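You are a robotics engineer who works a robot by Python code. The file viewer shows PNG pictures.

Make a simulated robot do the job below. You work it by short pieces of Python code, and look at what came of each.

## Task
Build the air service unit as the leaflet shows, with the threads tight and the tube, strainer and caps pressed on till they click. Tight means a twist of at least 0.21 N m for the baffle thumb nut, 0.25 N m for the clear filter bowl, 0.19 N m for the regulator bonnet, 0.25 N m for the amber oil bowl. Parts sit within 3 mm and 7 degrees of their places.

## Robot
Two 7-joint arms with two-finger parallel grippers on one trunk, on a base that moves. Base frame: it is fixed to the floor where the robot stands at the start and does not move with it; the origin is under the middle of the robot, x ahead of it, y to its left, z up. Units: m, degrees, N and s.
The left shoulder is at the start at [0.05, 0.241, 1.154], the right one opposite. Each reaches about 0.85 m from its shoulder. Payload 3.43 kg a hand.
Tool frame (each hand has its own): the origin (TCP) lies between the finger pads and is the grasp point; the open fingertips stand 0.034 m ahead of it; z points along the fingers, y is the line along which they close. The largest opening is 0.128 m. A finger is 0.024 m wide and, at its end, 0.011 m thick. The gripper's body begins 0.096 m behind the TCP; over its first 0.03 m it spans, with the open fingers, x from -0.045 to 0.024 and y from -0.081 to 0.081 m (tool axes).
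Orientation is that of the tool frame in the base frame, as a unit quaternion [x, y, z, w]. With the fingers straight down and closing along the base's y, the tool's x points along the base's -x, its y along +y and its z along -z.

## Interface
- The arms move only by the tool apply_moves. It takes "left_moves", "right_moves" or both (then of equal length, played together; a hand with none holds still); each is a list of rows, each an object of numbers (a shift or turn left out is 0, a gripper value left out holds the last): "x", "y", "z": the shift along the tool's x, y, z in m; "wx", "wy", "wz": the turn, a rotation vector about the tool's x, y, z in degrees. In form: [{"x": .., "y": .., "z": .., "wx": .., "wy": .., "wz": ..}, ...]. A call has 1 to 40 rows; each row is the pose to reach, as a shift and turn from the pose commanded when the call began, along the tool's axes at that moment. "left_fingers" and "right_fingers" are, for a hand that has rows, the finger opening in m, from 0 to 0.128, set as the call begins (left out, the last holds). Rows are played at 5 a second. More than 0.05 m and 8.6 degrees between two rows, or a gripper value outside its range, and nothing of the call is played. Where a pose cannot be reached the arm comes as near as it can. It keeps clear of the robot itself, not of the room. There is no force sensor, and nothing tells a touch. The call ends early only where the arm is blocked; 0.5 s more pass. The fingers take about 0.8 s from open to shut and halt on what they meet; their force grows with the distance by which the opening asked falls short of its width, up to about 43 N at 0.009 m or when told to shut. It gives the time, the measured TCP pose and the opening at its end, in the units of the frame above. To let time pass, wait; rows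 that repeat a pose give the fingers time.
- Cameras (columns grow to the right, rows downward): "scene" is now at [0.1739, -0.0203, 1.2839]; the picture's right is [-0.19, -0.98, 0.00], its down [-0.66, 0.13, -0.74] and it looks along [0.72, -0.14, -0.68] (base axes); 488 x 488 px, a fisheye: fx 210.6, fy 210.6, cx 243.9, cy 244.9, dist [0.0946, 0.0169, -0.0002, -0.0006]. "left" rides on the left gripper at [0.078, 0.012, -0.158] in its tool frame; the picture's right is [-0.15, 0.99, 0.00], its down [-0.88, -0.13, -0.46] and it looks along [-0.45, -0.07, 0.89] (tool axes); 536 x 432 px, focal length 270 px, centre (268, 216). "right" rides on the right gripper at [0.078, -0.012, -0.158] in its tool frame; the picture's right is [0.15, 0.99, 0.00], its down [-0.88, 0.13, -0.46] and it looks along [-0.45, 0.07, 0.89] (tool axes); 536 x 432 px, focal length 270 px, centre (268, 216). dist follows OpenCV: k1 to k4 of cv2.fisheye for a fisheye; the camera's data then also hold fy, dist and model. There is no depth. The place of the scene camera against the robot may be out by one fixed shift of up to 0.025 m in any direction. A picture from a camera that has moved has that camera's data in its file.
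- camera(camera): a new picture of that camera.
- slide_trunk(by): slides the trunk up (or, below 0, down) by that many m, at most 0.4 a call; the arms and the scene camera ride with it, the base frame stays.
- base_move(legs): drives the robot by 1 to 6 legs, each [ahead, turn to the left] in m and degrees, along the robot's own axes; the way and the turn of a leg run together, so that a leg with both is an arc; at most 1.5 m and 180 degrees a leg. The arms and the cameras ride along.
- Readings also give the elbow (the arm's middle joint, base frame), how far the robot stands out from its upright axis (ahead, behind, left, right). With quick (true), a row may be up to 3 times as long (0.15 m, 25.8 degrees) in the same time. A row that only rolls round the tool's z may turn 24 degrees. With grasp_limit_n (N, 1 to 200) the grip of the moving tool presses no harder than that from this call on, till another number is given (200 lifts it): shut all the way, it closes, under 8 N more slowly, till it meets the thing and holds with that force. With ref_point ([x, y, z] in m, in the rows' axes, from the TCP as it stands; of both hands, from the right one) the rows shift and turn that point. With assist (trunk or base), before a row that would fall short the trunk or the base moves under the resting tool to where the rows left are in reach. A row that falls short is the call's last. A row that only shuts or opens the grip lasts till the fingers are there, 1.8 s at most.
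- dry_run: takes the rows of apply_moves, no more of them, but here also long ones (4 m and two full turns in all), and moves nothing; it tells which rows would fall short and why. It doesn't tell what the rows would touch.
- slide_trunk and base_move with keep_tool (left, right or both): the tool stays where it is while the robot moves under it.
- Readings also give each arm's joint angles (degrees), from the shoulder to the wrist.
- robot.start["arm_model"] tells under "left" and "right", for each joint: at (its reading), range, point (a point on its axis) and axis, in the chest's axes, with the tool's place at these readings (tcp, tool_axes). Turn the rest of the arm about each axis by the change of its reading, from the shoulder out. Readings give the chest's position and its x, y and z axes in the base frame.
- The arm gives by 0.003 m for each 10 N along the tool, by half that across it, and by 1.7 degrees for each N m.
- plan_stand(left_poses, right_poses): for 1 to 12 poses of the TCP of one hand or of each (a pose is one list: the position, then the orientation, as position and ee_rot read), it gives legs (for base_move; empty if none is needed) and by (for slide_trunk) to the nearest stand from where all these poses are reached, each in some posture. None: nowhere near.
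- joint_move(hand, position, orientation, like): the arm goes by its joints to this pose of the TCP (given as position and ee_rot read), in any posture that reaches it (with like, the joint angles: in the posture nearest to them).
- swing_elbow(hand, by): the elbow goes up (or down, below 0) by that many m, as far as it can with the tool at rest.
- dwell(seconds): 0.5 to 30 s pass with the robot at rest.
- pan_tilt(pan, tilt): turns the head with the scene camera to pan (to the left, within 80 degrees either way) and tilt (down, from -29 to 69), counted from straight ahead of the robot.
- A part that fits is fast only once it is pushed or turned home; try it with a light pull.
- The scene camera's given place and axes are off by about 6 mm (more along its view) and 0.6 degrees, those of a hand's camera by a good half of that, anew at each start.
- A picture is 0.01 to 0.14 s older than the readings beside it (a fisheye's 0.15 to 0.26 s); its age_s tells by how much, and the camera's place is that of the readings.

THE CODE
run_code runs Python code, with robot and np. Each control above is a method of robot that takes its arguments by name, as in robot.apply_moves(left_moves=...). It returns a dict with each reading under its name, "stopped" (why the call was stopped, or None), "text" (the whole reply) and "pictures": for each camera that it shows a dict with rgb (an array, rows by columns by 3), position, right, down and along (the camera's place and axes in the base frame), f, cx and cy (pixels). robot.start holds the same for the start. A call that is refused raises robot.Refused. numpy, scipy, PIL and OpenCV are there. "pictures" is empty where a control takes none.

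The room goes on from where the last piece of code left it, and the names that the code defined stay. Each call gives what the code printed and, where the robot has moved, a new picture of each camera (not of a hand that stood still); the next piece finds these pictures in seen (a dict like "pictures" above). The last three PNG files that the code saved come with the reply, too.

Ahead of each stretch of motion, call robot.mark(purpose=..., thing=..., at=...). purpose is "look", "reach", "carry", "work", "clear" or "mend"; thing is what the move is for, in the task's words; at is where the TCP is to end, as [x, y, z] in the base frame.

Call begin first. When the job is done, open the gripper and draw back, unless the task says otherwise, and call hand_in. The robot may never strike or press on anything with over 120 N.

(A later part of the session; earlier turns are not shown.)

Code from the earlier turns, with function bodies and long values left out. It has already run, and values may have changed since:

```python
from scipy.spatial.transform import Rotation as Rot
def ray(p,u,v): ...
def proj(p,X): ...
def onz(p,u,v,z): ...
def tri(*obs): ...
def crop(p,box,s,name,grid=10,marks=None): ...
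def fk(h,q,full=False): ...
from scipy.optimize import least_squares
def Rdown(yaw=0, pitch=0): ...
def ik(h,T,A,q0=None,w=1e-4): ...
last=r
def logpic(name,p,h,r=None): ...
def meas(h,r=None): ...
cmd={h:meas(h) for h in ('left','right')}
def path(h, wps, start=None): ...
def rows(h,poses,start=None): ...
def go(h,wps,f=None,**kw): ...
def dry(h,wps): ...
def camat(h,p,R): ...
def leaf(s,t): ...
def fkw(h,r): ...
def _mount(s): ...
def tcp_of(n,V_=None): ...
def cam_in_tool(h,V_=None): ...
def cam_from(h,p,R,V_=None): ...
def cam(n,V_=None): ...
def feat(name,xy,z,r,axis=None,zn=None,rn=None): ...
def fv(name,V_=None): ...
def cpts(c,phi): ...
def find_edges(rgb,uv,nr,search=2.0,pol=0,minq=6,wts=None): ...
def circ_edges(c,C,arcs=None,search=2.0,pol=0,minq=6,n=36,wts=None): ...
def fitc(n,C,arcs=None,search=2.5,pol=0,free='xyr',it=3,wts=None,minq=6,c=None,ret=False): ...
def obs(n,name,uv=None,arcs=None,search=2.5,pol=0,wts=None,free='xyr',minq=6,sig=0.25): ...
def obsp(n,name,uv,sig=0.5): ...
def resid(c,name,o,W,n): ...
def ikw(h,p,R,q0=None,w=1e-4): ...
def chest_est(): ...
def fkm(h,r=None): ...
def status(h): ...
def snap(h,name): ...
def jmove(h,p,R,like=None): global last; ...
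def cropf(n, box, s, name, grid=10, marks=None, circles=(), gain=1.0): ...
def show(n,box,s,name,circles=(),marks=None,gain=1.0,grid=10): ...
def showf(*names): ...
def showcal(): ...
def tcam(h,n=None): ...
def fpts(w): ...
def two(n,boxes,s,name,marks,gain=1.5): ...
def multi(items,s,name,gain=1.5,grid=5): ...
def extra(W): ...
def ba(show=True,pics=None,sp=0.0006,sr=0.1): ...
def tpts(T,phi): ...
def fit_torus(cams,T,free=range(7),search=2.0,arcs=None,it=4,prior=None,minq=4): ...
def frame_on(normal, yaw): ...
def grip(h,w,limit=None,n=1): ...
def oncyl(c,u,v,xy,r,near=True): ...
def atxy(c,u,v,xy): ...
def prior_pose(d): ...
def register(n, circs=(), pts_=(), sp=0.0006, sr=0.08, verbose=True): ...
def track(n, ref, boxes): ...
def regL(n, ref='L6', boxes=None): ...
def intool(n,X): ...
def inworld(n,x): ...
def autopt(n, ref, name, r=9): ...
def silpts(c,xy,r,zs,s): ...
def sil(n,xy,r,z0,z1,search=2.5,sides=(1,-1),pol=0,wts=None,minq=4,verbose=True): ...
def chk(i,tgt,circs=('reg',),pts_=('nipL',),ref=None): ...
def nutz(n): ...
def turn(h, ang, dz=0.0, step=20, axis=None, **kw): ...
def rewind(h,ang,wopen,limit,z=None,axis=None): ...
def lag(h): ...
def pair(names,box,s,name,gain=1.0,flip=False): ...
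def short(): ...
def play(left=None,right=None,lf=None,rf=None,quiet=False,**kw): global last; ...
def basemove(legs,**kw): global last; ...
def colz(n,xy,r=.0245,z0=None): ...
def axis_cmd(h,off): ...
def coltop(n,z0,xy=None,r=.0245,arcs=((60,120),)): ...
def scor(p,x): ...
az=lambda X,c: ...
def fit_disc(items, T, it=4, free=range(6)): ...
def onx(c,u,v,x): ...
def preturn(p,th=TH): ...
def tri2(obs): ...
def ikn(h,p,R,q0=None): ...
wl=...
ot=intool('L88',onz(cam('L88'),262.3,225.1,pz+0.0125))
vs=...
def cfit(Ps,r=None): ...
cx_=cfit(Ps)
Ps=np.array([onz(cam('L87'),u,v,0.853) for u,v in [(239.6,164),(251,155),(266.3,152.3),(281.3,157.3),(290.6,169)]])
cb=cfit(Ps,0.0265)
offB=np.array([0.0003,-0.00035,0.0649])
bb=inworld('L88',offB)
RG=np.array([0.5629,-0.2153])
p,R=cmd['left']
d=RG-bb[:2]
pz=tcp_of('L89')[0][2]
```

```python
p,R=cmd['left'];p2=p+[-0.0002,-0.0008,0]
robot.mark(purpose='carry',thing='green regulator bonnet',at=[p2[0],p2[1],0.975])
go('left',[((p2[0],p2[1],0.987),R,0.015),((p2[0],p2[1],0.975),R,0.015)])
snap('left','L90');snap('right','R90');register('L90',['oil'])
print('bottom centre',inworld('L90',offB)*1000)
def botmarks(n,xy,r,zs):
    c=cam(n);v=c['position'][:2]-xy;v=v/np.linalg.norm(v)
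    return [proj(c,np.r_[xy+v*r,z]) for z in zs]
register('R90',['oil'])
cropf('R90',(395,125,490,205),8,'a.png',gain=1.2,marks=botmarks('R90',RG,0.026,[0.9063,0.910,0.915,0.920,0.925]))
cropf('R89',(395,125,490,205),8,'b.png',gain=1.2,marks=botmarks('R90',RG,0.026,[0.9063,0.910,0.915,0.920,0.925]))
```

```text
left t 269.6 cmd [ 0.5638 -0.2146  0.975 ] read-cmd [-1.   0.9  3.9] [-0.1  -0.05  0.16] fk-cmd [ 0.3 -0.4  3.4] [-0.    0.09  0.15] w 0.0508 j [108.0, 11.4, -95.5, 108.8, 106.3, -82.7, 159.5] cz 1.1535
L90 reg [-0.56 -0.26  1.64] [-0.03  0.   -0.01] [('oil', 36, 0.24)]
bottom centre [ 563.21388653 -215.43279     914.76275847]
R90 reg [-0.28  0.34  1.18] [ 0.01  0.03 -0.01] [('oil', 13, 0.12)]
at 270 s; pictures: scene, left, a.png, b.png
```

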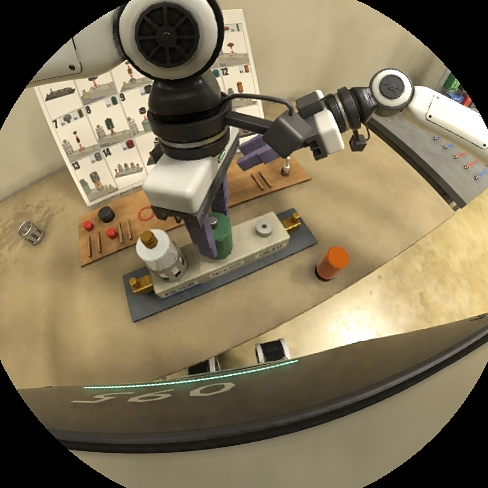

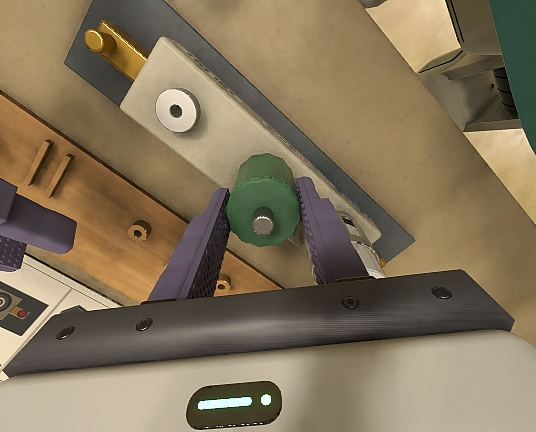

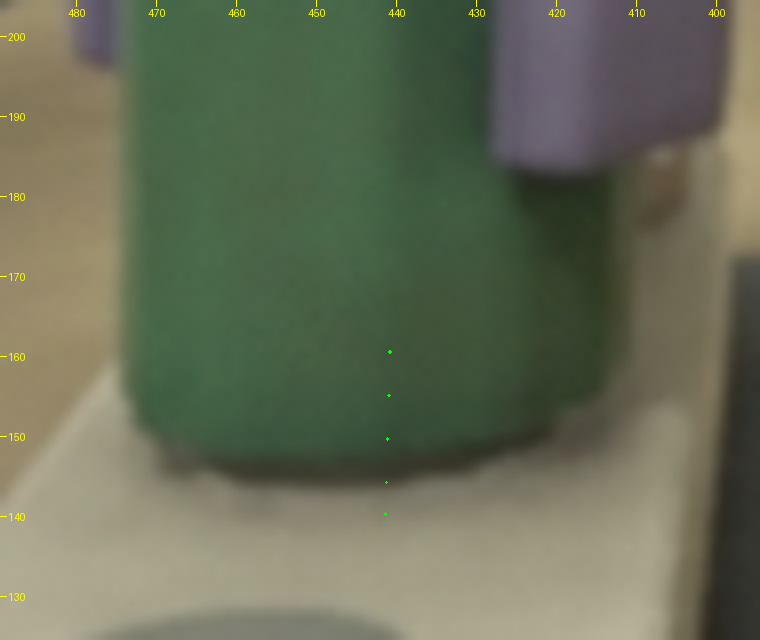

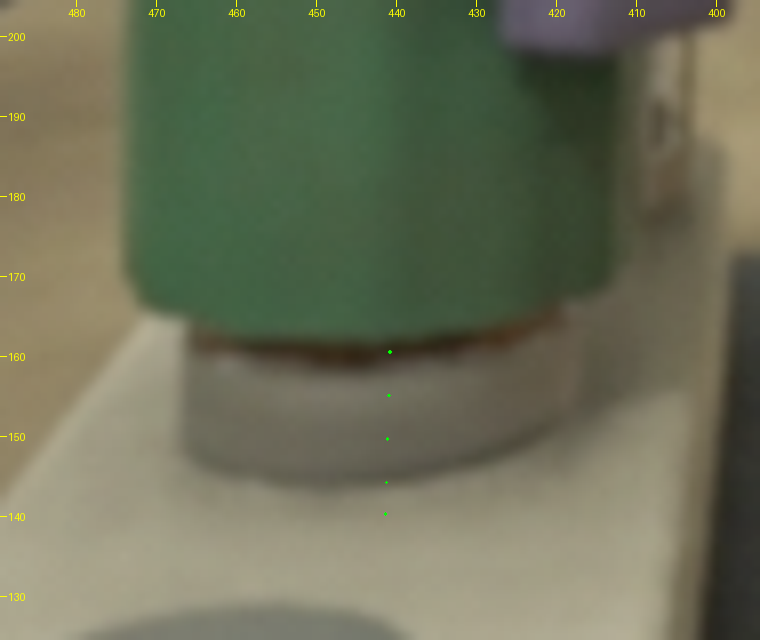

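```python
ax=axis_cmd('left',offB);print(ax,lag('left'))
p0,R0=cmd['left']
ps=[]
for t in np.linspace(0,1,17)[1:]:
    D=Rot.from_euler('z',-315*t,degrees=True);a3=np.r_[ax,0];ps.append((a3+D.apply(p0-a3)-[0,0,0.001*t],D*R0))
r=robot.dry_run(left_moves=rows('left',ps));print(r['text'])
assert 'every row' in r['text']
robot.mark(purpose='work',thing='green regulator bonnet',at=[p0[0],p0[1],0.974])
turn('left',315,0.001,step=20,axis=ax)
print('lag',lag('left'))
snap('left','L91');snap('right','R91')
cropf('R91',(395,125,490,205),8,'a.png',gain=1.2,marks=botmarks('R90',RG,0.026,[0.9063,0.910,0.915,0.920,0.925]))
show('L91',(205,130,325,280),6,'b.png',gain=1.3)
```

```text
[ 0.56384082 -0.21505553] 0.1556183796138788
left hand would fall short: row 14, 15, 16 (row 14: joint 5, 7 at its end (1 is at the shoulder); short by 0.001 m and 32.0 degrees; another posture of the arm reaches the last pose; with assist the robot looks for a place from which the rows are in reach)
Traceback (most recent call last):
  File "code135", line 7, in <module>
    assert 'every row' in r['text']
           ^^^^^^^^^^^^^^^^^^^^^^^^
AssertionError
at 270 s; pictures: scene
```

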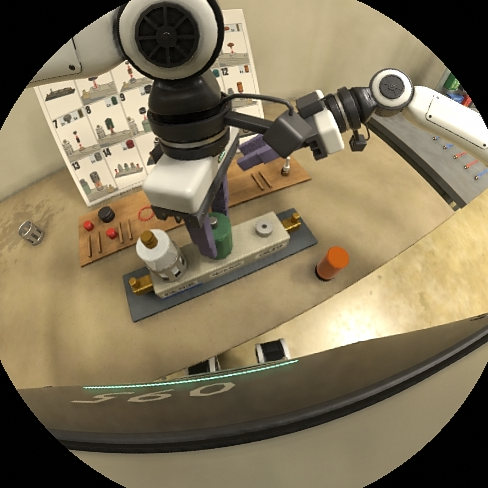

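```python
print([l for l in last['text'].split('\n') if 'allow' in l])
def stroke(h,ang,dz,ax,step=20):
    p0,R0=cmd[h];n=int(np.ceil(abs(ang)/step));a3=np.r_[ax[:2],0];ps=[]
    for t in np.linspace(0,1,n+1)[1:]:
        D=Rot.from_euler('z',-ang*t,degrees=True);ps.append((a3+D.apply(p0-a3)-[0,0,dz*t],D*R0))
    return ps
for ang,dz,a_,st in [(315,0,p0[:2],20),(315,0.001,p0[:2],20),(315,0.001,ax,10),(270,0.001,ax,20),(250,0.001,ax,20)]:
    r=robot.dry_run(left_moves=rows('left',stroke('left',ang,dz,a_,st)));print(ang,dz,st,r['text'])
```

```text
["left joints allow a turn about the tool's z of: [330.0, -50.0]"]
315 0 20 left hand would fall short: row 14, 15, 16 (row 14: joint 5, 7 at its end (1 is at the shoulder); short by 0.001 m and 32.0 degrees; another posture of the arm reaches the last pose; with assist the robot looks for a place from which the rows are in reach)
315 0.001 20 left hand would fall short: row 14, 15, 16 (row 14: joint 5, 7 at its end (1 is at the shoulder); short by 0.001 m and 32.0 degrees; another posture of the arm reaches the last pose; with assist the robot looks for a place from which the rows are in reach)
315 0.001 10 left hand would fall short: row 28, 29, 30, 31 (row 28: joint 5, 7 at its end (1 is at the shoulder); short by 0.0 m and 32.0 degrees; another posture of the arm reaches the last pose; with assist the robot looks for a place from which the rows are in reach)
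270 0.001 20 every row is in reach
250 0.001 20 every row is in reach
at 270 s; pictures: scene
```

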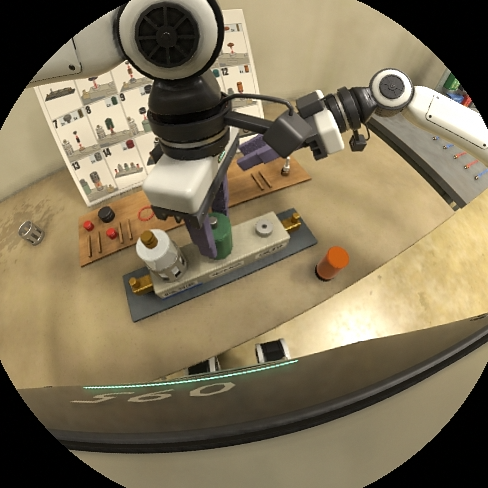

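```python
pr,Rr=cmd['right']
ps=stroke('left',320,0.001,ax)
for d in [(0,-0.03,0),(0.03,-0.04,0),(0.05,-0.10,0)]:
    r=robot.dry_run(left_moves=rows('left',ps),right_moves=rows('right',[(pr+np.array(d),Rr)]*len(ps)));print(d,r['text'])
for ang in (274,278,285):
    r=robot.dry_run(left_moves=rows('left',stroke('left',ang,0.001,ax)));print(ang,r['text'])
```

```text
(0, -0.03, 0) left hand would fall short: row 14, 15 (row 14: joint 5, 7 at its end (1 is at the shoulder); short by 0.001 m and 27.0 degrees; another posture of the arm reaches the last pose; with assist the robot looks for a place from which the rows are in reach)
(0.03, -0.04, 0) left hand would fall short: row 14, 15 (row 14: joint 5, 7 at its end (1 is at the shoulder); short by 0.001 m and 27.0 degrees; another posture of the arm reaches the last pose; with assist the robot looks for a place from which the rows are in reach)
(0.05, -0.1, 0) left hand would fall short: row 14, 15 (row 14: joint 5, 7 at its end (1 is at the shoulder); short by 0.001 m and 27.0 degrees; another posture of the arm reaches the last pose; with assist the robot looks for a place from which the rows are in reach)
274 left hand would fall short: row 14 (row 14: joint 5, 7 at its end (1 is at the shoulder); short by 0.002 m and 33.0 degrees; another posture of the arm reaches the last pose; with assist the robot looks for a place from which the rows are in reach)
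278 left hand would fall short: row 14 (row 14: joint 5, 7 at its end (1 is at the shoulder); short by 0.002 m and 29.0 degrees; another posture of the arm reaches the last pose; with assist the robot looks for a place from which the rows are in reach)
285 left hand would fall short: row 15 (row 15: joint 5, 7 at its end (1 is at the shoulder); short by 0.001 m and 22.0 degrees; another posture of the arm reaches the last pose; with assist the robot looks for a place from which the rows are in reach)
at 270 s; pictures: scene
```

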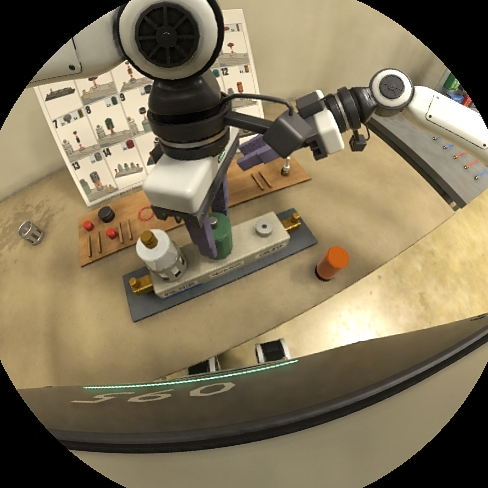

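```python
def rows(h,poses,start=None):
    p0,R0=start or cmd[h];o=[];prev=np.zeros(3)
    for p,R in poses:
        d=R0.inv().apply(p-p0);w=(R0.inv()*R).as_rotvec(degrees=True)
        a=np.linalg.norm(w)
        if a>1e-3:
            w2=w*(a-360)/a
            if np.linalg.norm(w2-prev)<np.linalg.norm(w-prev): w=w2
        prev=w
        o.append(dict(x=float(d[0]),y=float(d[1]),z=float(d[2]),wx=float(w[0]),wy=float(w[1]),wz=float(w[2])))
    return o
r=robot.dry_run(left_moves=rows('left',stroke('left',318,0.001,ax)));print(r['text'])
assert 'every row' in r['text']
robot.mark(purpose='work',thing='green regulator bonnet',at=[p0[0],p0[1],0.974])
turn('left',318,0.001,step=20,axis=ax)
print('lag',lag('left'))
snap('left','L91');snap('right','R91')
cropf('R91',(395,125,490,205),8,'a.png',gain=1.2,marks=botmarks('R90',RG,0.026,[0.9063,0.910,0.915,0.920,0.925]))
show('L91',(205,130,325,280),6,'b.png',gain=1.3)
```

```text
every row is in reach
left t 273.4 cmd [ 0.5635 -0.2148  0.974 ] read-cmd [-1.  -0.2  3.1] [0.08 0.08 0.08] fk-cmd [ 0.1 -0.4  3.5] [ 0.03 -0.04 -0.  ] w 0.0507 j [91.7, 10.8, -81.1, 109.0, 94.6, -98.2, -155.5] cz 1.157
lag 0.03854019492962202
at 273 s; pictures: scene, left, a.png, b.png
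```

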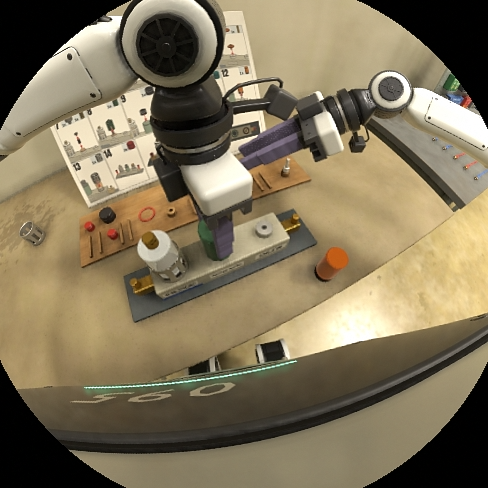

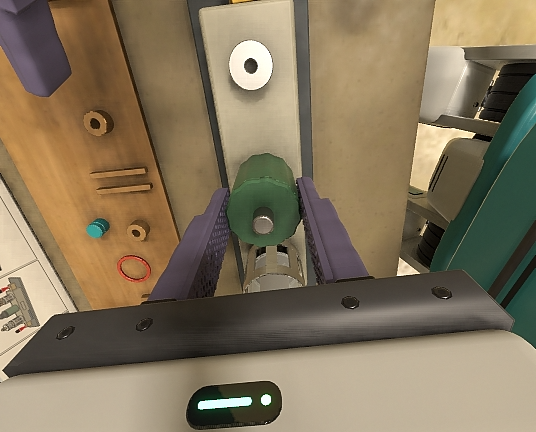

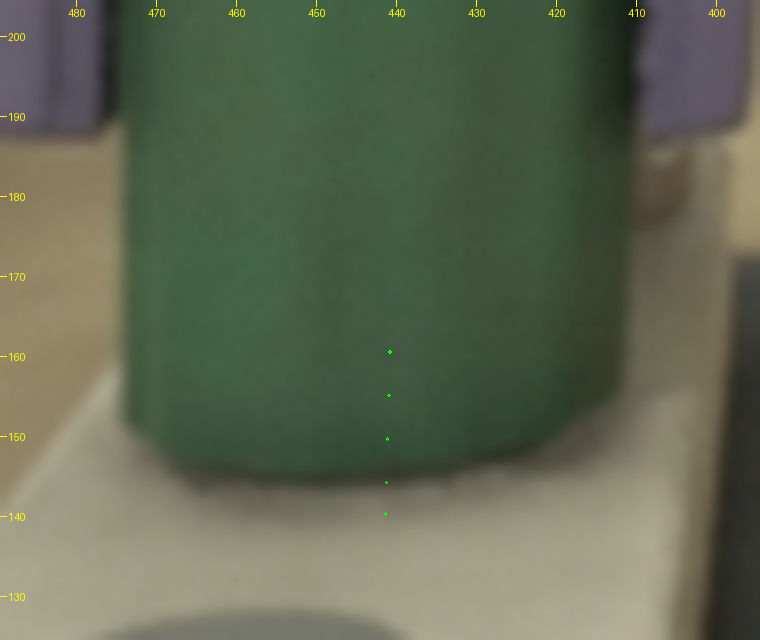

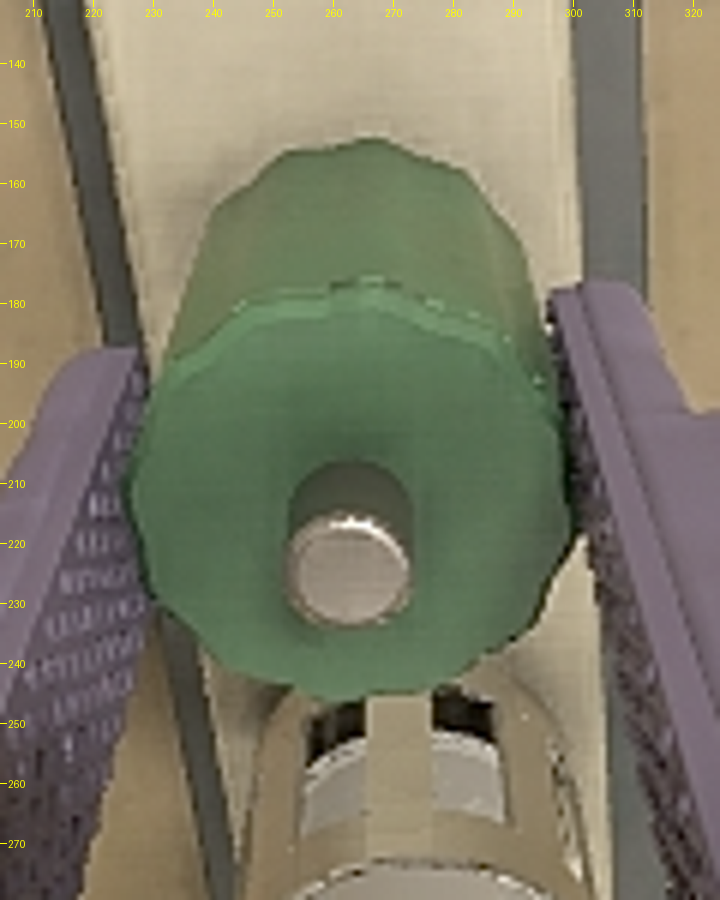

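```python
rewind('left',330,0.063,20,axis=ax)
print('lag0',lag('left'))
turn('left',330,0.0018,step=20,axis=ax)
print('lag',lag('left'))
snap('left','L92');snap('right','R92');register('R92',['oil'])
cropf('R92',(395,125,490,205),8,'a.png',gain=1.2,marks=botmarks('R92',RG,0.026,[0.9063,0.910,0.915,0.920,0.925]))
show('L92',(205,130,325,280),6,'b.png',gain=1.3)
```

```text
left t 274.3 cmd [ 0.5635 -0.2148  0.974 ] read-cmd [-0.5  0.5  0. ] [0.08 0.08 0.  ] fk-cmd [ 0.  -0.9  0.3] [0.01 0.08 0.04] w 0.0626 j [91.4, 10.8, -81.4, 109.0, 94.3, -97.9, -155.5] cz 1.1569
left t 277.9 cmd [ 0.5637 -0.2146  0.974 ] read-cmd [ 1.3 -2.6  0.6] [ 0.31 -0.08  0.  ] fk-cmd [ 0.6 -1.7  1.5] [ 0.23 -0.06 -0.04] w 0.0626 j [105.2, 11.1, -94.0, 108.6, 103.9, -84.6, 172.1] cz 1.1563
left t 279.4 cmd [ 0.5637 -0.2146  0.974 ] read-cmd [-1.8 -1.9  1.2] [0.26 0.02 0.  ] fk-cmd [-0.4 -1.2  1.3] [ 0.29  0.03 -0.02] w 0.0507 j [105.2, 11.1, -94.0, 108.7, 104.0, -84.6, 172.2] cz 1.1563
lag0 -0.010401151988802341
left t 283.4 cmd [ 0.5635 -0.2148  0.9722] read-cmd [-0.8 -0.6  1. ] [-0.08  0.08 -0.16] fk-cmd [ 0.  -1.2  0.8] [-0.15  0.13 -0.19] w 0.0508 j [90.9, 10.9, -81.4, 109.1, 93.8, -97.8, -155.8] cz 1.1581
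lag -0.1739582330192801
R92 reg [-0.43  0.32  1.28] [ 0.01  0.03 -0.01] [('oil', 12, 0.11)]
at 283 s; pictures: scene, left, a.png, b.png
```

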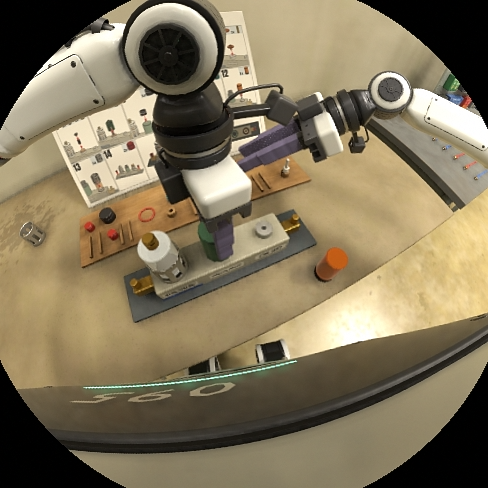

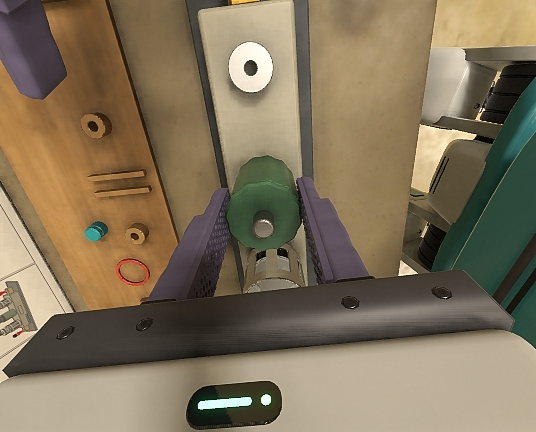

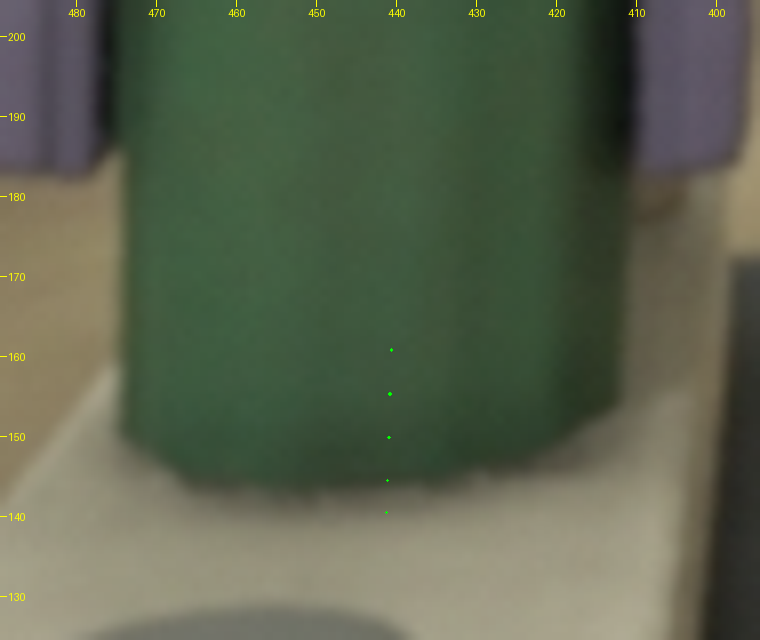

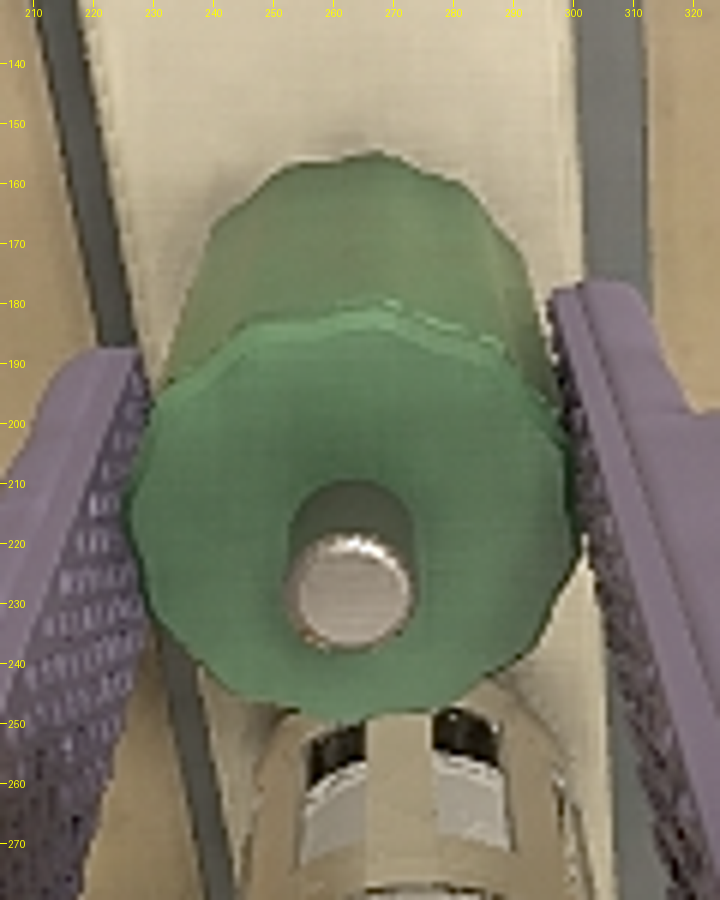

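```python
rewind('left',330,0.063,20,axis=ax)
print('lag0',lag('left'))
turn('left',290,0.0016,step=20,axis=ax);tot=648+290
print('lag',lag('left'))
for k in range(2):
    if lag('left')>0.45: break
    turn('left',20,0.0001,axis=ax,quiet=True);tot+=20;print(tot,'lag',lag('left'))
snap('left','L93');snap('right','R93');register('R93',['oil'])
cropf('R93',(395,125,490,205),8,'a.png',gain=1.2,marks=botmarks('R93',RG,0.026,[0.9063,0.910,0.915,0.920,0.925]))
show('L93',(205,130,325,280),6,'b.png',gain=1.3)
```

```text
left t 284.2 cmd [ 0.5635 -0.2148  0.9722] read-cmd [-0.4 -0.4  1. ] [-0.08  0.08 -0.32] fk-cmd [ 0.1 -1.3  0.8] [-0.15  0.13 -0.29] w 0.0628 j [90.9, 10.9, -81.4, 109.1, 93.8, -97.8, -155.9] cz 1.1581
left t 288.0 cmd [ 0.5637 -0.2146  0.9722] read-cmd [-1.  -1.2  0.8] [ 0.16 -0.04 -0.1 ] fk-cmd [-1.4 -1.   0.9] [ 0.14  0.16 -0.14] w 0.0628 j [105.0, 11.2, -94.4, 109.1, 103.7, -84.0, 172.3] cz 1.1576
left t 289.5 cmd [ 0.5637 -0.2146  0.9722] read-cmd [-0.6 -1.5  0.8] [-0.06  0.1   0.  ] fk-cmd [-0.4 -1.   1. ] [0.17 0.02 0.05] w 0.0511 j [105.0, 11.2, -94.4, 109.0, 103.6, -84.1, 172.4] cz 1.1576
lag0 0.023625425137536148
left t 293.2 cmd [ 0.5634 -0.2151  0.9706] read-cmd [-0.6  0.3  0.7] [-0.3  -0.11 -0.31] fk-cmd [ 0.6 -0.5  1.8] [-0.24 -0.1  -0.24] w 0.0511 j [91.8, 11.1, -81.9, 109.3, 94.3, -97.2, -115.8] cz 1.1558
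lag -0.27568435479045167
958 lag 0.11959229251601093
978 lag 0.12685666918140426
R93 reg [-0.13  0.33  0.87] [ 0.01  0.02 -0.01] [('oil', 12, 0.08)]
at 294 s; pictures: scene, a.png, b.png
```

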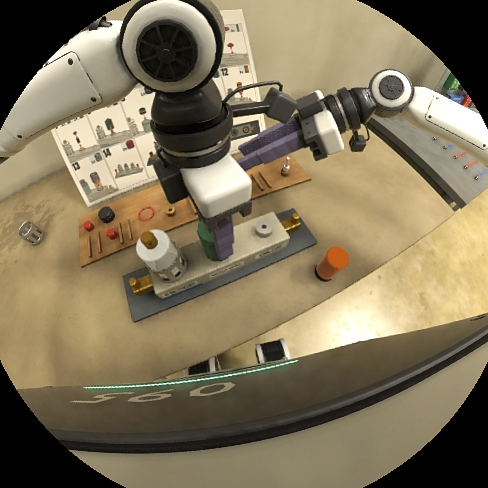

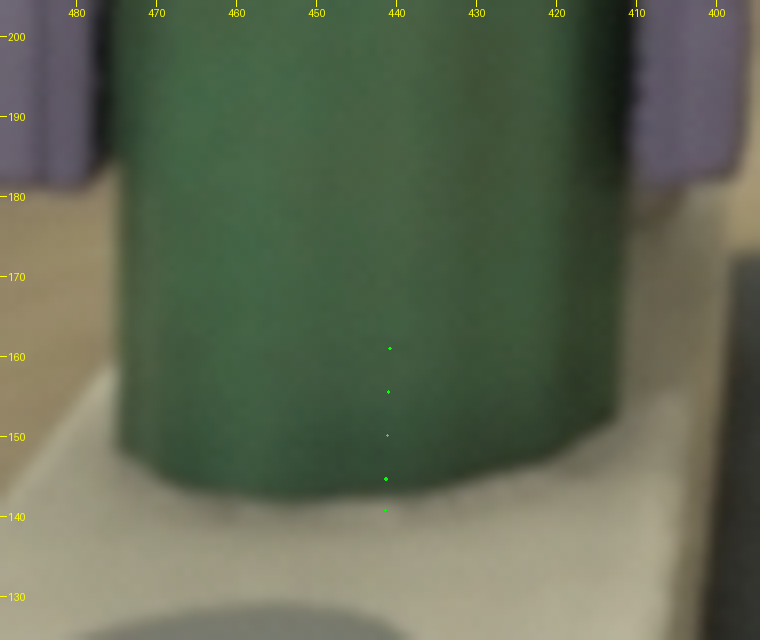

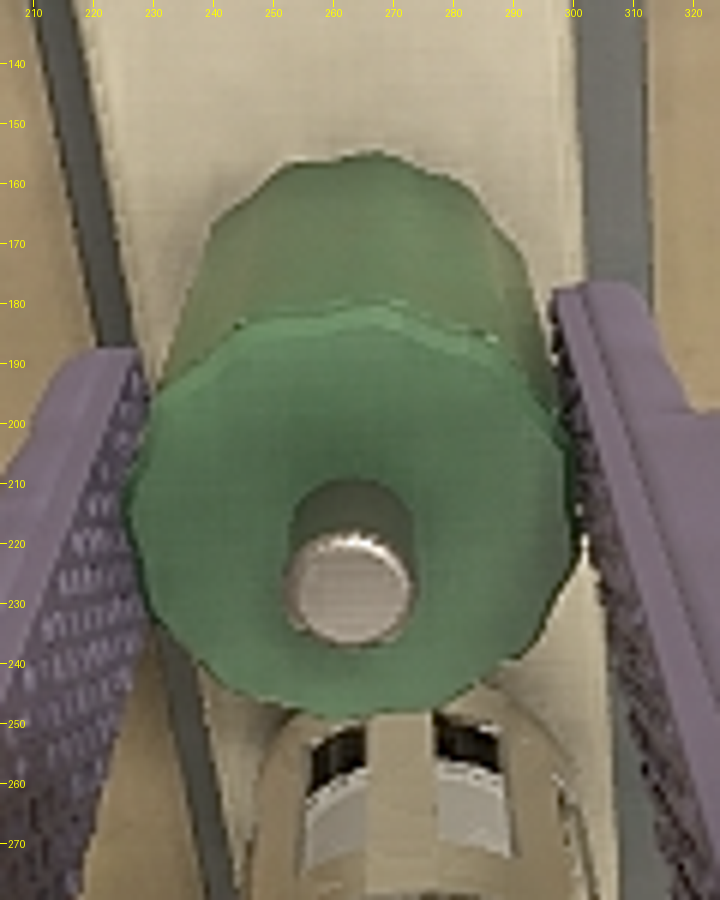

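```python
rewind('left',330,0.063,20,axis=ax)
print('lag0',lag('left'))
turn('left',75,0.0004,step=19,axis=ax,quiet=True);tot=978+75;print(tot,lag('left'))
for k in range(7):
    if lag('left')>0.55: break
    turn('left',18,0.0001,axis=ax,quiet=True);tot+=18;print(tot,'lag',round(lag('left'),2))
status('left')
snap('left','L94');snap('right','R94');register('R94',['oil'])
cropf('R94',(395,125,490,205),8,'a.png',gain=1.2,marks=botmarks('R94',RG,0.026,[0.9063,0.910,0.915,0.920,0.925]))
show('L94',(205,130,325,280),6,'b.png',gain=1.3)
```

```text
left t 295.1 cmd [ 0.5635 -0.2148  0.9704] read-cmd [-1.2 -2.  -0.7] [0.08 0.08 0.  ] fk-cmd [-0.5 -1.8  0.7] [-0.03  0.03 -0.13] w 0.063 j [91.3, 10.7, -81.5, 109.0, 94.1, -97.8, -155.6] cz 1.1547
left t 298.8 cmd [ 0.5637 -0.2146  0.9704] read-cmd [-0.9 -2.1  0.6] [-0.2  -0.11  0.26] fk-cmd [ 0.3 -1.4 -0.1] [-0.15 -0.1   0.39] w 0.063 j [104.5, 11.4, -94.5, 109.3, 102.8, -83.8, 172.9] cz 1.1581
left t 300.3 cmd [ 0.5637 -0.2146  0.9704] read-cmd [-1.2 -2.1  0.5] [-0.2  -0.11  0.26] fk-cmd [-0.6 -1.6 -0.8] [-0.1  -0.01  0.29] w 0.0506 j [104.4, 11.3, -94.5, 109.3, 102.8, -83.8, 172.9] cz 1.158
lag0 0.2743700367856341
1053 -0.09583230100541416
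1071 lag 0.19
1089 lag 1.22
left t 303.2 cmd [ 0.5643 -0.2151  0.9698] read-cmd [ 0.1 -1.6 -1.3] [-0.15 -0.05  1.2 ] fk-cmd [ 0.  -2.  -0.1] [-0.12 -0.    1.25] w 0.0514 j [98.5, 11.4, -88.7, 108.9, 98.8, -90.0, 63.7] cz 1.156
R94 reg [-0.23  0.32  0.99] [ 0.01  0.02 -0.01] [('oil', 12, 0.09)]
at 303 s; pictures: scene, left, a.png, b.png
```

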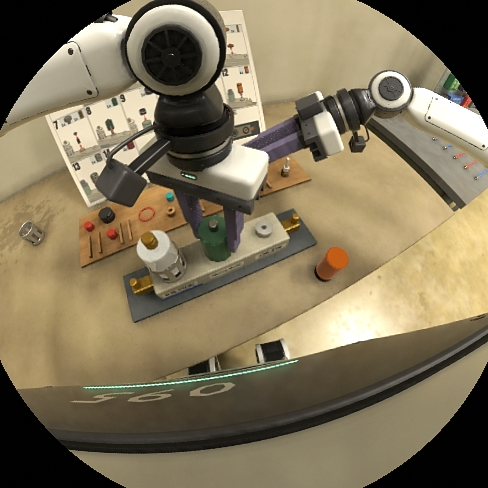

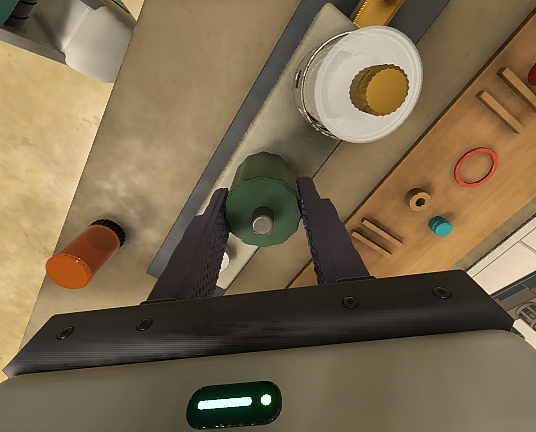

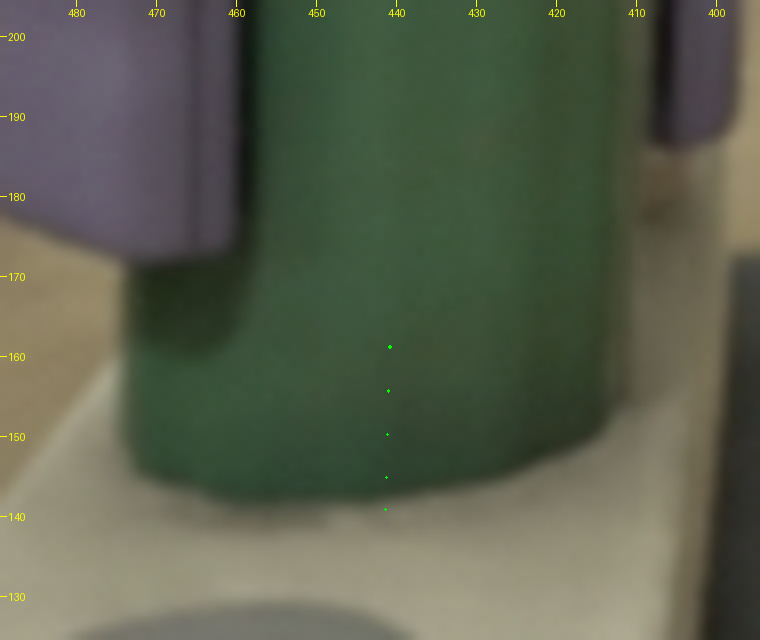

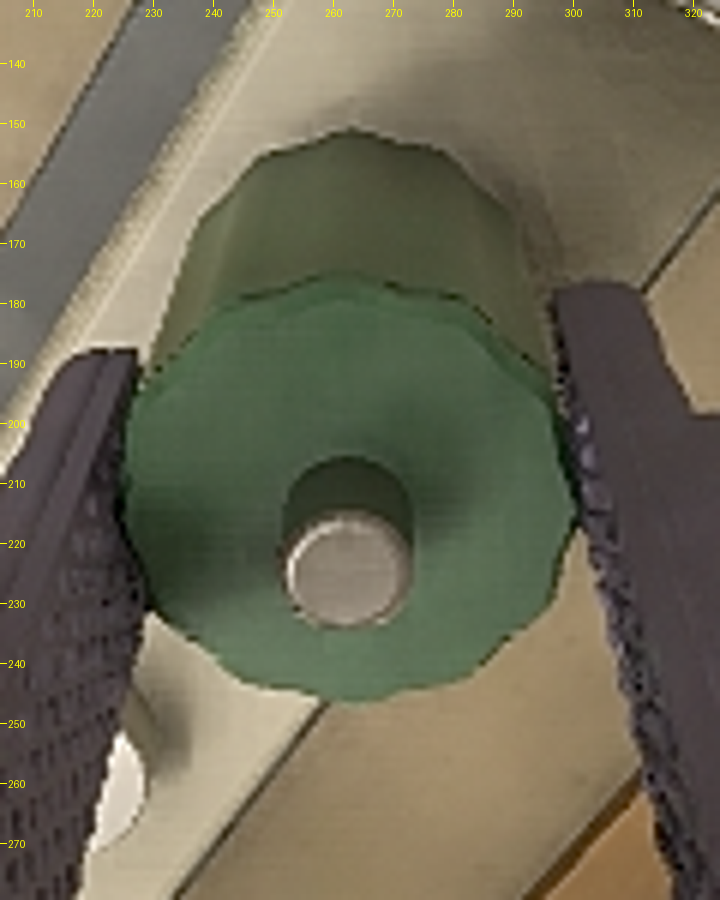

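```python
p,R=cmd['left'];print(R.as_matrix().round(2))
robot.mark(purpose='clear',thing='green regulator bonnet',at=[p[0],p[1],1.03])
grip('left',0.063,200)
snap('left','L95')
robot.mark(purpose='reach',thing='black knob',at=[0.78,-0.013,0.945])
RK=Rdown(-51)
wl=[((p[0],p[1],1.035),R,0.12),((0.665,-0.165,1.04),RK,0.2),((0.772,-0.025,0.985),RK,0.22),((0.78,-0.013,0.945),RK,0.1)]
go('left',wl)
snap('left','L96');snap('right','R96')
show('L96',(215,135,315,235),8,'a.png',gain=1.8)
cropf('R96',(385,125,500,270),5,'b.png',gain=1.2)
uv=proj(cam('R84'),[0.78,-0.013,0.875]);cropf('R84',(int(uv[0])-25,int(uv[1])-25,int(uv[0])+25,int(uv[1])+25),12,'c.png',gain=1.8)
```

```text
[[-0.63  0.78  0.  ]
 [ 0.78  0.63  0.  ]
 [ 0.    0.   -1.  ]]
left t 304.0 cmd [ 0.5643 -0.2151  0.9698] read-cmd [-0.  -0.3  1.3] [-0.15 -0.05  0.18] fk-cmd [-0.3 -0.7 -0.2] [-0.11 -0.01  0.15] w 0.0634 j [98.5, 11.6, -88.7, 109.2, 98.8, -90.0, 62.7] cz 1.156
left t 307.2 cmd [ 0.78  -0.013  0.945] read-cmd [-0.8  0.7  1. ] [-0.15 -0.05  0.18] fk-cmd [-0.9  0.4  2.4] [-0.11 -0.05  0.29] w 0.0634 j [91.3, 46.9, -87.4, 96.6, 91.3, -93.3, 14.9] cz 1.1589
at 307 s; pictures: scene, left, a.png, b.png, c.png
```

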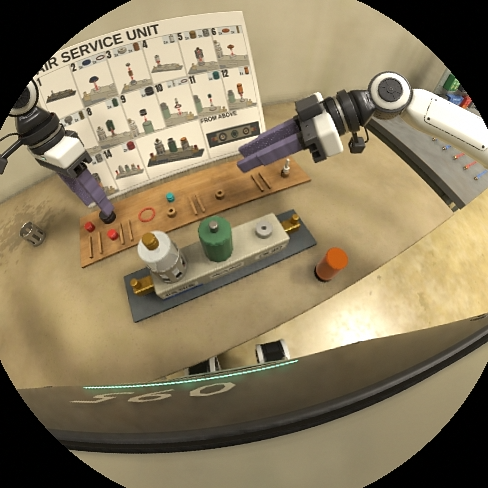

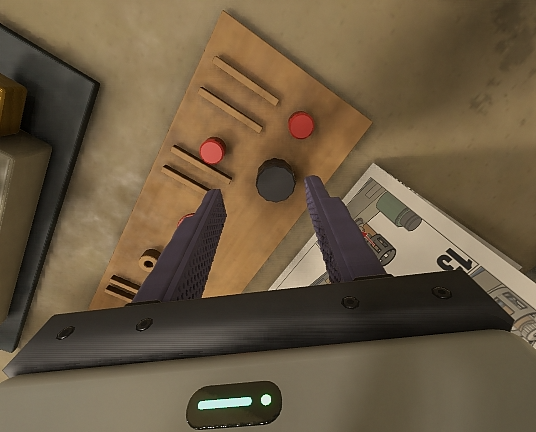

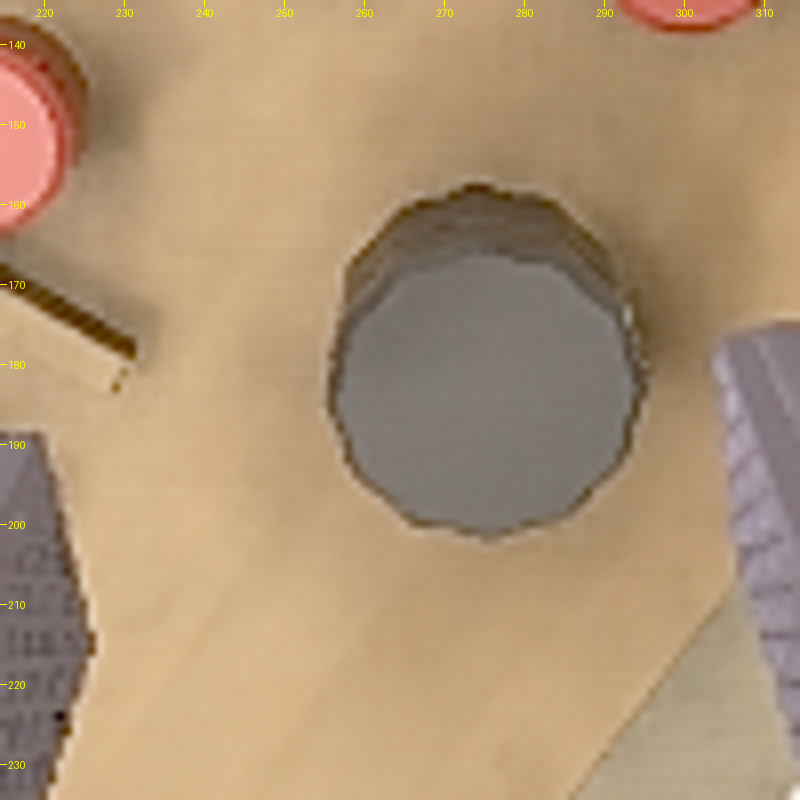

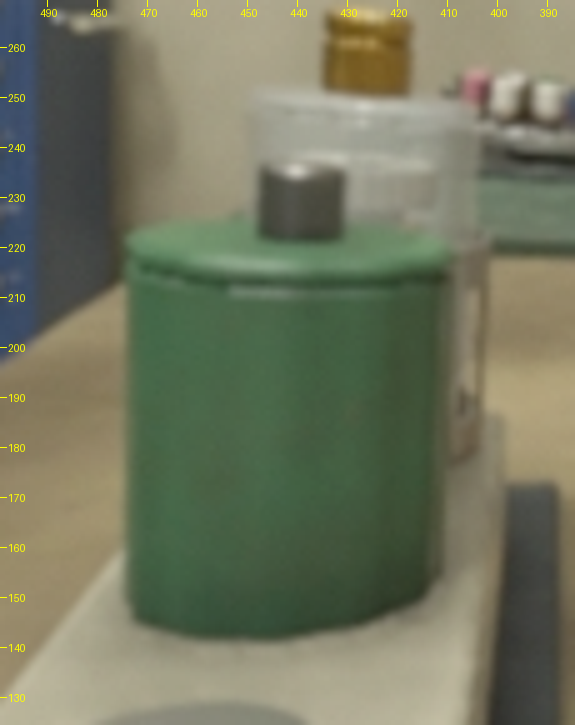

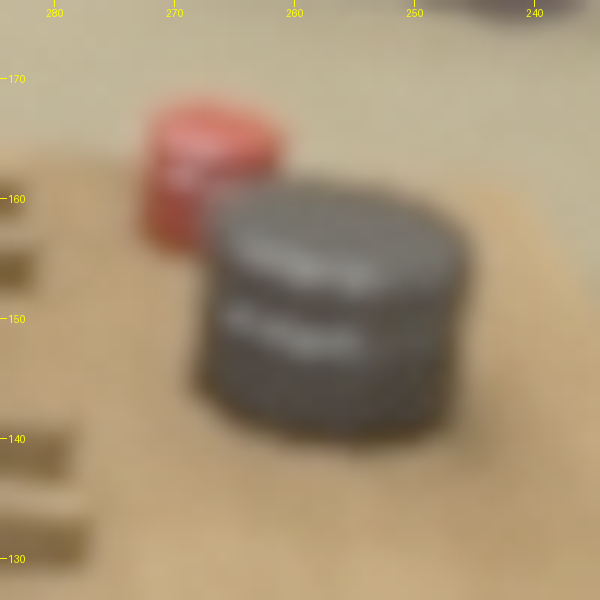

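```python
c=cam('L96')
tv=[(255.5,183.5),(257.7,192.7),(265.7,200),(275.5,202),(285.3,199.3),(293,191.5),(295.7,181.5)];bv=[(257.5,168),(264,160.3),(274,157.3),(284,159.7)]
def f(x):
    a=np.array([onz(c,u,v,x[3]) for u,v in tv]);b=np.array([onz(c,u,v,0.858) for u,v in bv])
    return (np.linalg.norm(np.r_[a,b][:,:2]-x[:2],axis=1)-x[2])*1000
s=least_squares(f,[0.785,-0.008,0.017,0.88]);print(s.x*1000,s.fun.round(2));KN=s.x
a=np.array([onz(c,u,v,KN[3]) for u,v in tv])[:,:2]-KN[:2];print(np.degrees(np.arctan2(a[:,1],a[:,0]))%30)
print(tri2([(c,(275.5,183.5)),(cam('R84'),(256.3,157.2))]))
register('L95',['oil']) if False else None
print(tri2([(cam('L95'),tuple(proj(cam('L95'),[0.5629,-0.2153,0.9835]))),(cam('R96'),(439.2,235.5))]))
show('L95',(205,130,325,280),6,'b.png',gain=1.3,circles=[[0.5629,-0.2153,0.9835,0.007]])
```

```text
[788.02880079  -8.83703915  17.91372775 880.0855319 ] [-0.36  0.08  0.13 -0.02 -0.06 -0.14  0.28  0.16  0.21 -0.08 -0.19]
[ 0.57420099 29.80297362  2.60634875  2.32613591  2.56989505  5.79175934
  7.08574964]
(array([ 0.78709173, -0.00824333,  0.88074807]), [array([-0.79, -0.7 ]), array([-0.62,  0.08])])
(array([ 0.5622917 , -0.21411043,  0.98594345]), [array([0.03, 0.01]), array([ 0.03, -0.  ])])
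at 307 s; pictures: b.png
```

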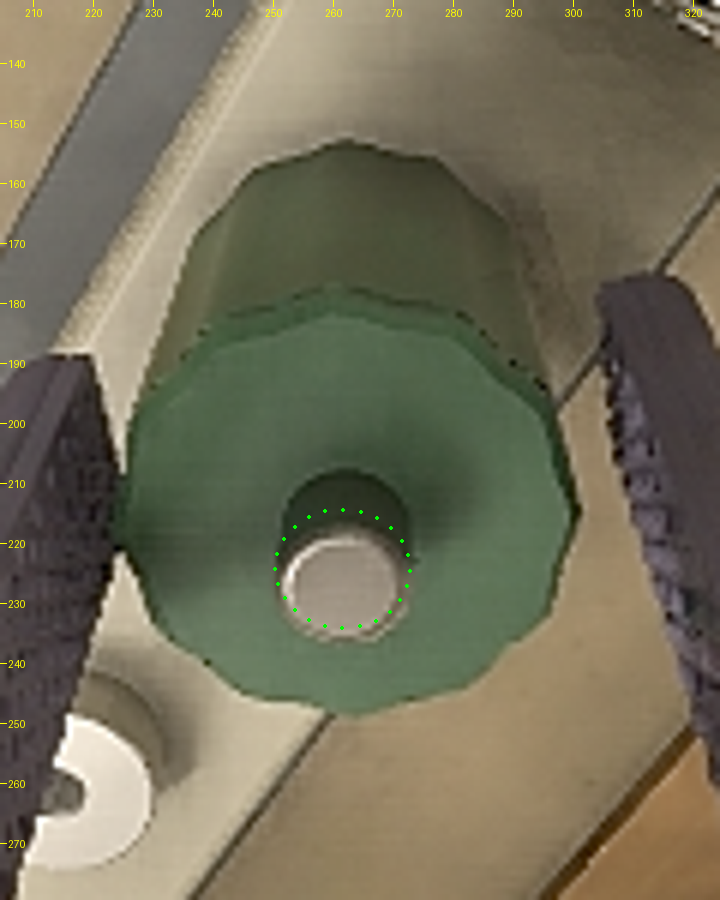

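```python
RK=Rdown(-42.5)
robot.mark(purpose='reach',thing='black knob',at=[0.7886,-0.009,0.897])
go('left',[((0.7886,-0.009,0.922),RK,0.07),((0.7886,-0.009,0.8965),RK,0.06)],f=0.05,grasp_limit_n=200)
snap('left','L97');print(tcp_of('L97')[0]*1000,intool('L97',np.r_[KN[:2],KN[3]])*1000)
show('L97',(215,155,315,245),8,'a.png',gain=1.8,circles=[[KN[0],KN[1],KN[3],KN[2]]])
```

```text
left t 308.7 cmd [ 0.7886 -0.009   0.8965] read-cmd [ 2.6 -2.  -0.5] [-0.21  0.08 -0.21] fk-cmd [ 0.7 -1.6 -1. ] [-0.02  0.07 -0.21] w 0.0504 j [87.0, 46.2, -90.7, 93.9, 87.8, -87.3, 20.9] cz 1.1585
[789.69347074 -10.76397616 896.25162865] [ 2.52570732  0.31601953 16.16625592]
at 309 s; pictures: scene, left, a.png
```

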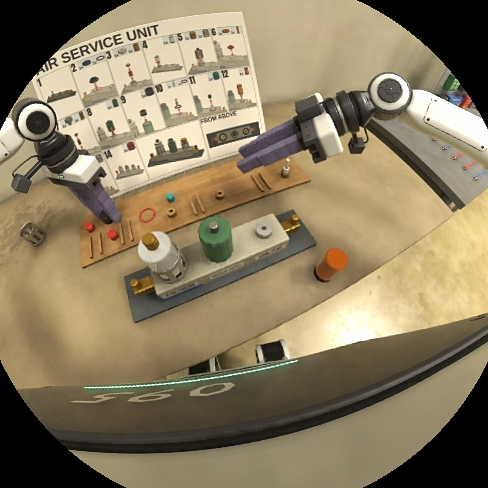

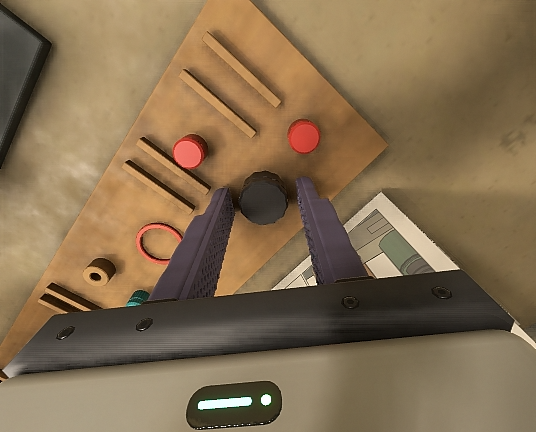

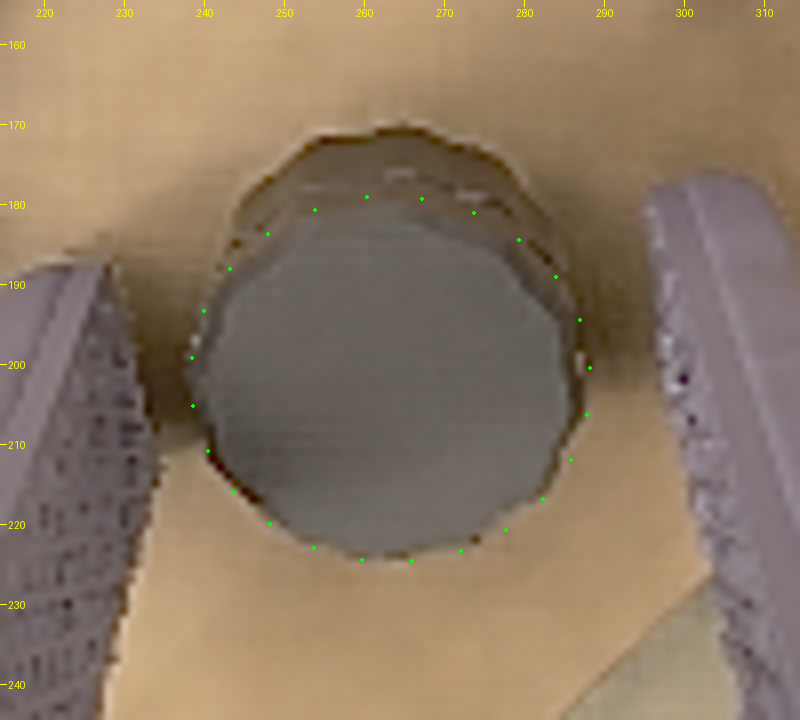

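```python
p,R=cmd['left'];p2=p+R.apply([0.0021,0.0002,0])
play(left=[(p2,R),(p2,R),(p2,R)],lf=0.0,grasp_limit_n=35)
if last['left_width']>0.038: grip('left',0.0,35)
snap('left','L98');print(last['left_width'],tcp_of('L98')[0]*1000)
assert 0.031<last['left_width']<0.038
hk=tcp_of('L98')[0][2]-0.858;print('knob bottom below tcp',hk)
zh=0.986+hk+0.005
robot.mark(purpose='carry',thing='black knob',at=[0.5629,-0.2153,zh])
wl=[((p2[0],p2[1],0.925),R,0.09),((0.75,-0.05,1.0),R,0.22),((0.655,-0.18,1.042),R,0.22),((0.575,-0.213,1.04),R,0.16),((0.5629,-0.2153,zh),R,0.06)]
go('left',wl)
snap('left','L99');snap('right','R99')
show('L98',(215,155,315,245),8,'a.png',gain=1.8)
show('L99',(205,125,325,245),7,'b.png',gain=1.5)
cropf('R99',(395,200,490,280),8,'c.png',gain=1.4)
```

```text
left t 309.6 cmd [ 0.7872 -0.0074  0.8965] read-cmd [ 0.2 -1.3 -0.5] [-0.11  0.04 -0.06] fk-cmd [ 0.8 -1.4 -1.2] [-0.17  0.07 -0.11] w 0.0347 j [86.9, 46.7, -90.6, 94.4, 87.8, -87.2, 21.0] cz 1.1585
0.0347 [787.84071156  -8.7053732  896.198815  ]
knob bottom below tcp 0.038198815000215935
left t 312.7 cmd [ 0.5629 -0.2153  1.0292] read-cmd [ 0.2 -0.8  1. ] [ 0.04  0.11 -0.21] fk-cmd [ 1.5 -0.7  1.2] [-0.06 -0.03 -0.07] w 0.0351 j [103.5, 11.2, -82.7, 106.1, 105.5, -95.6, 69.8] cz 1.1571
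at 313 s; pictures: scene, left, a.png, b.png, c.png
```

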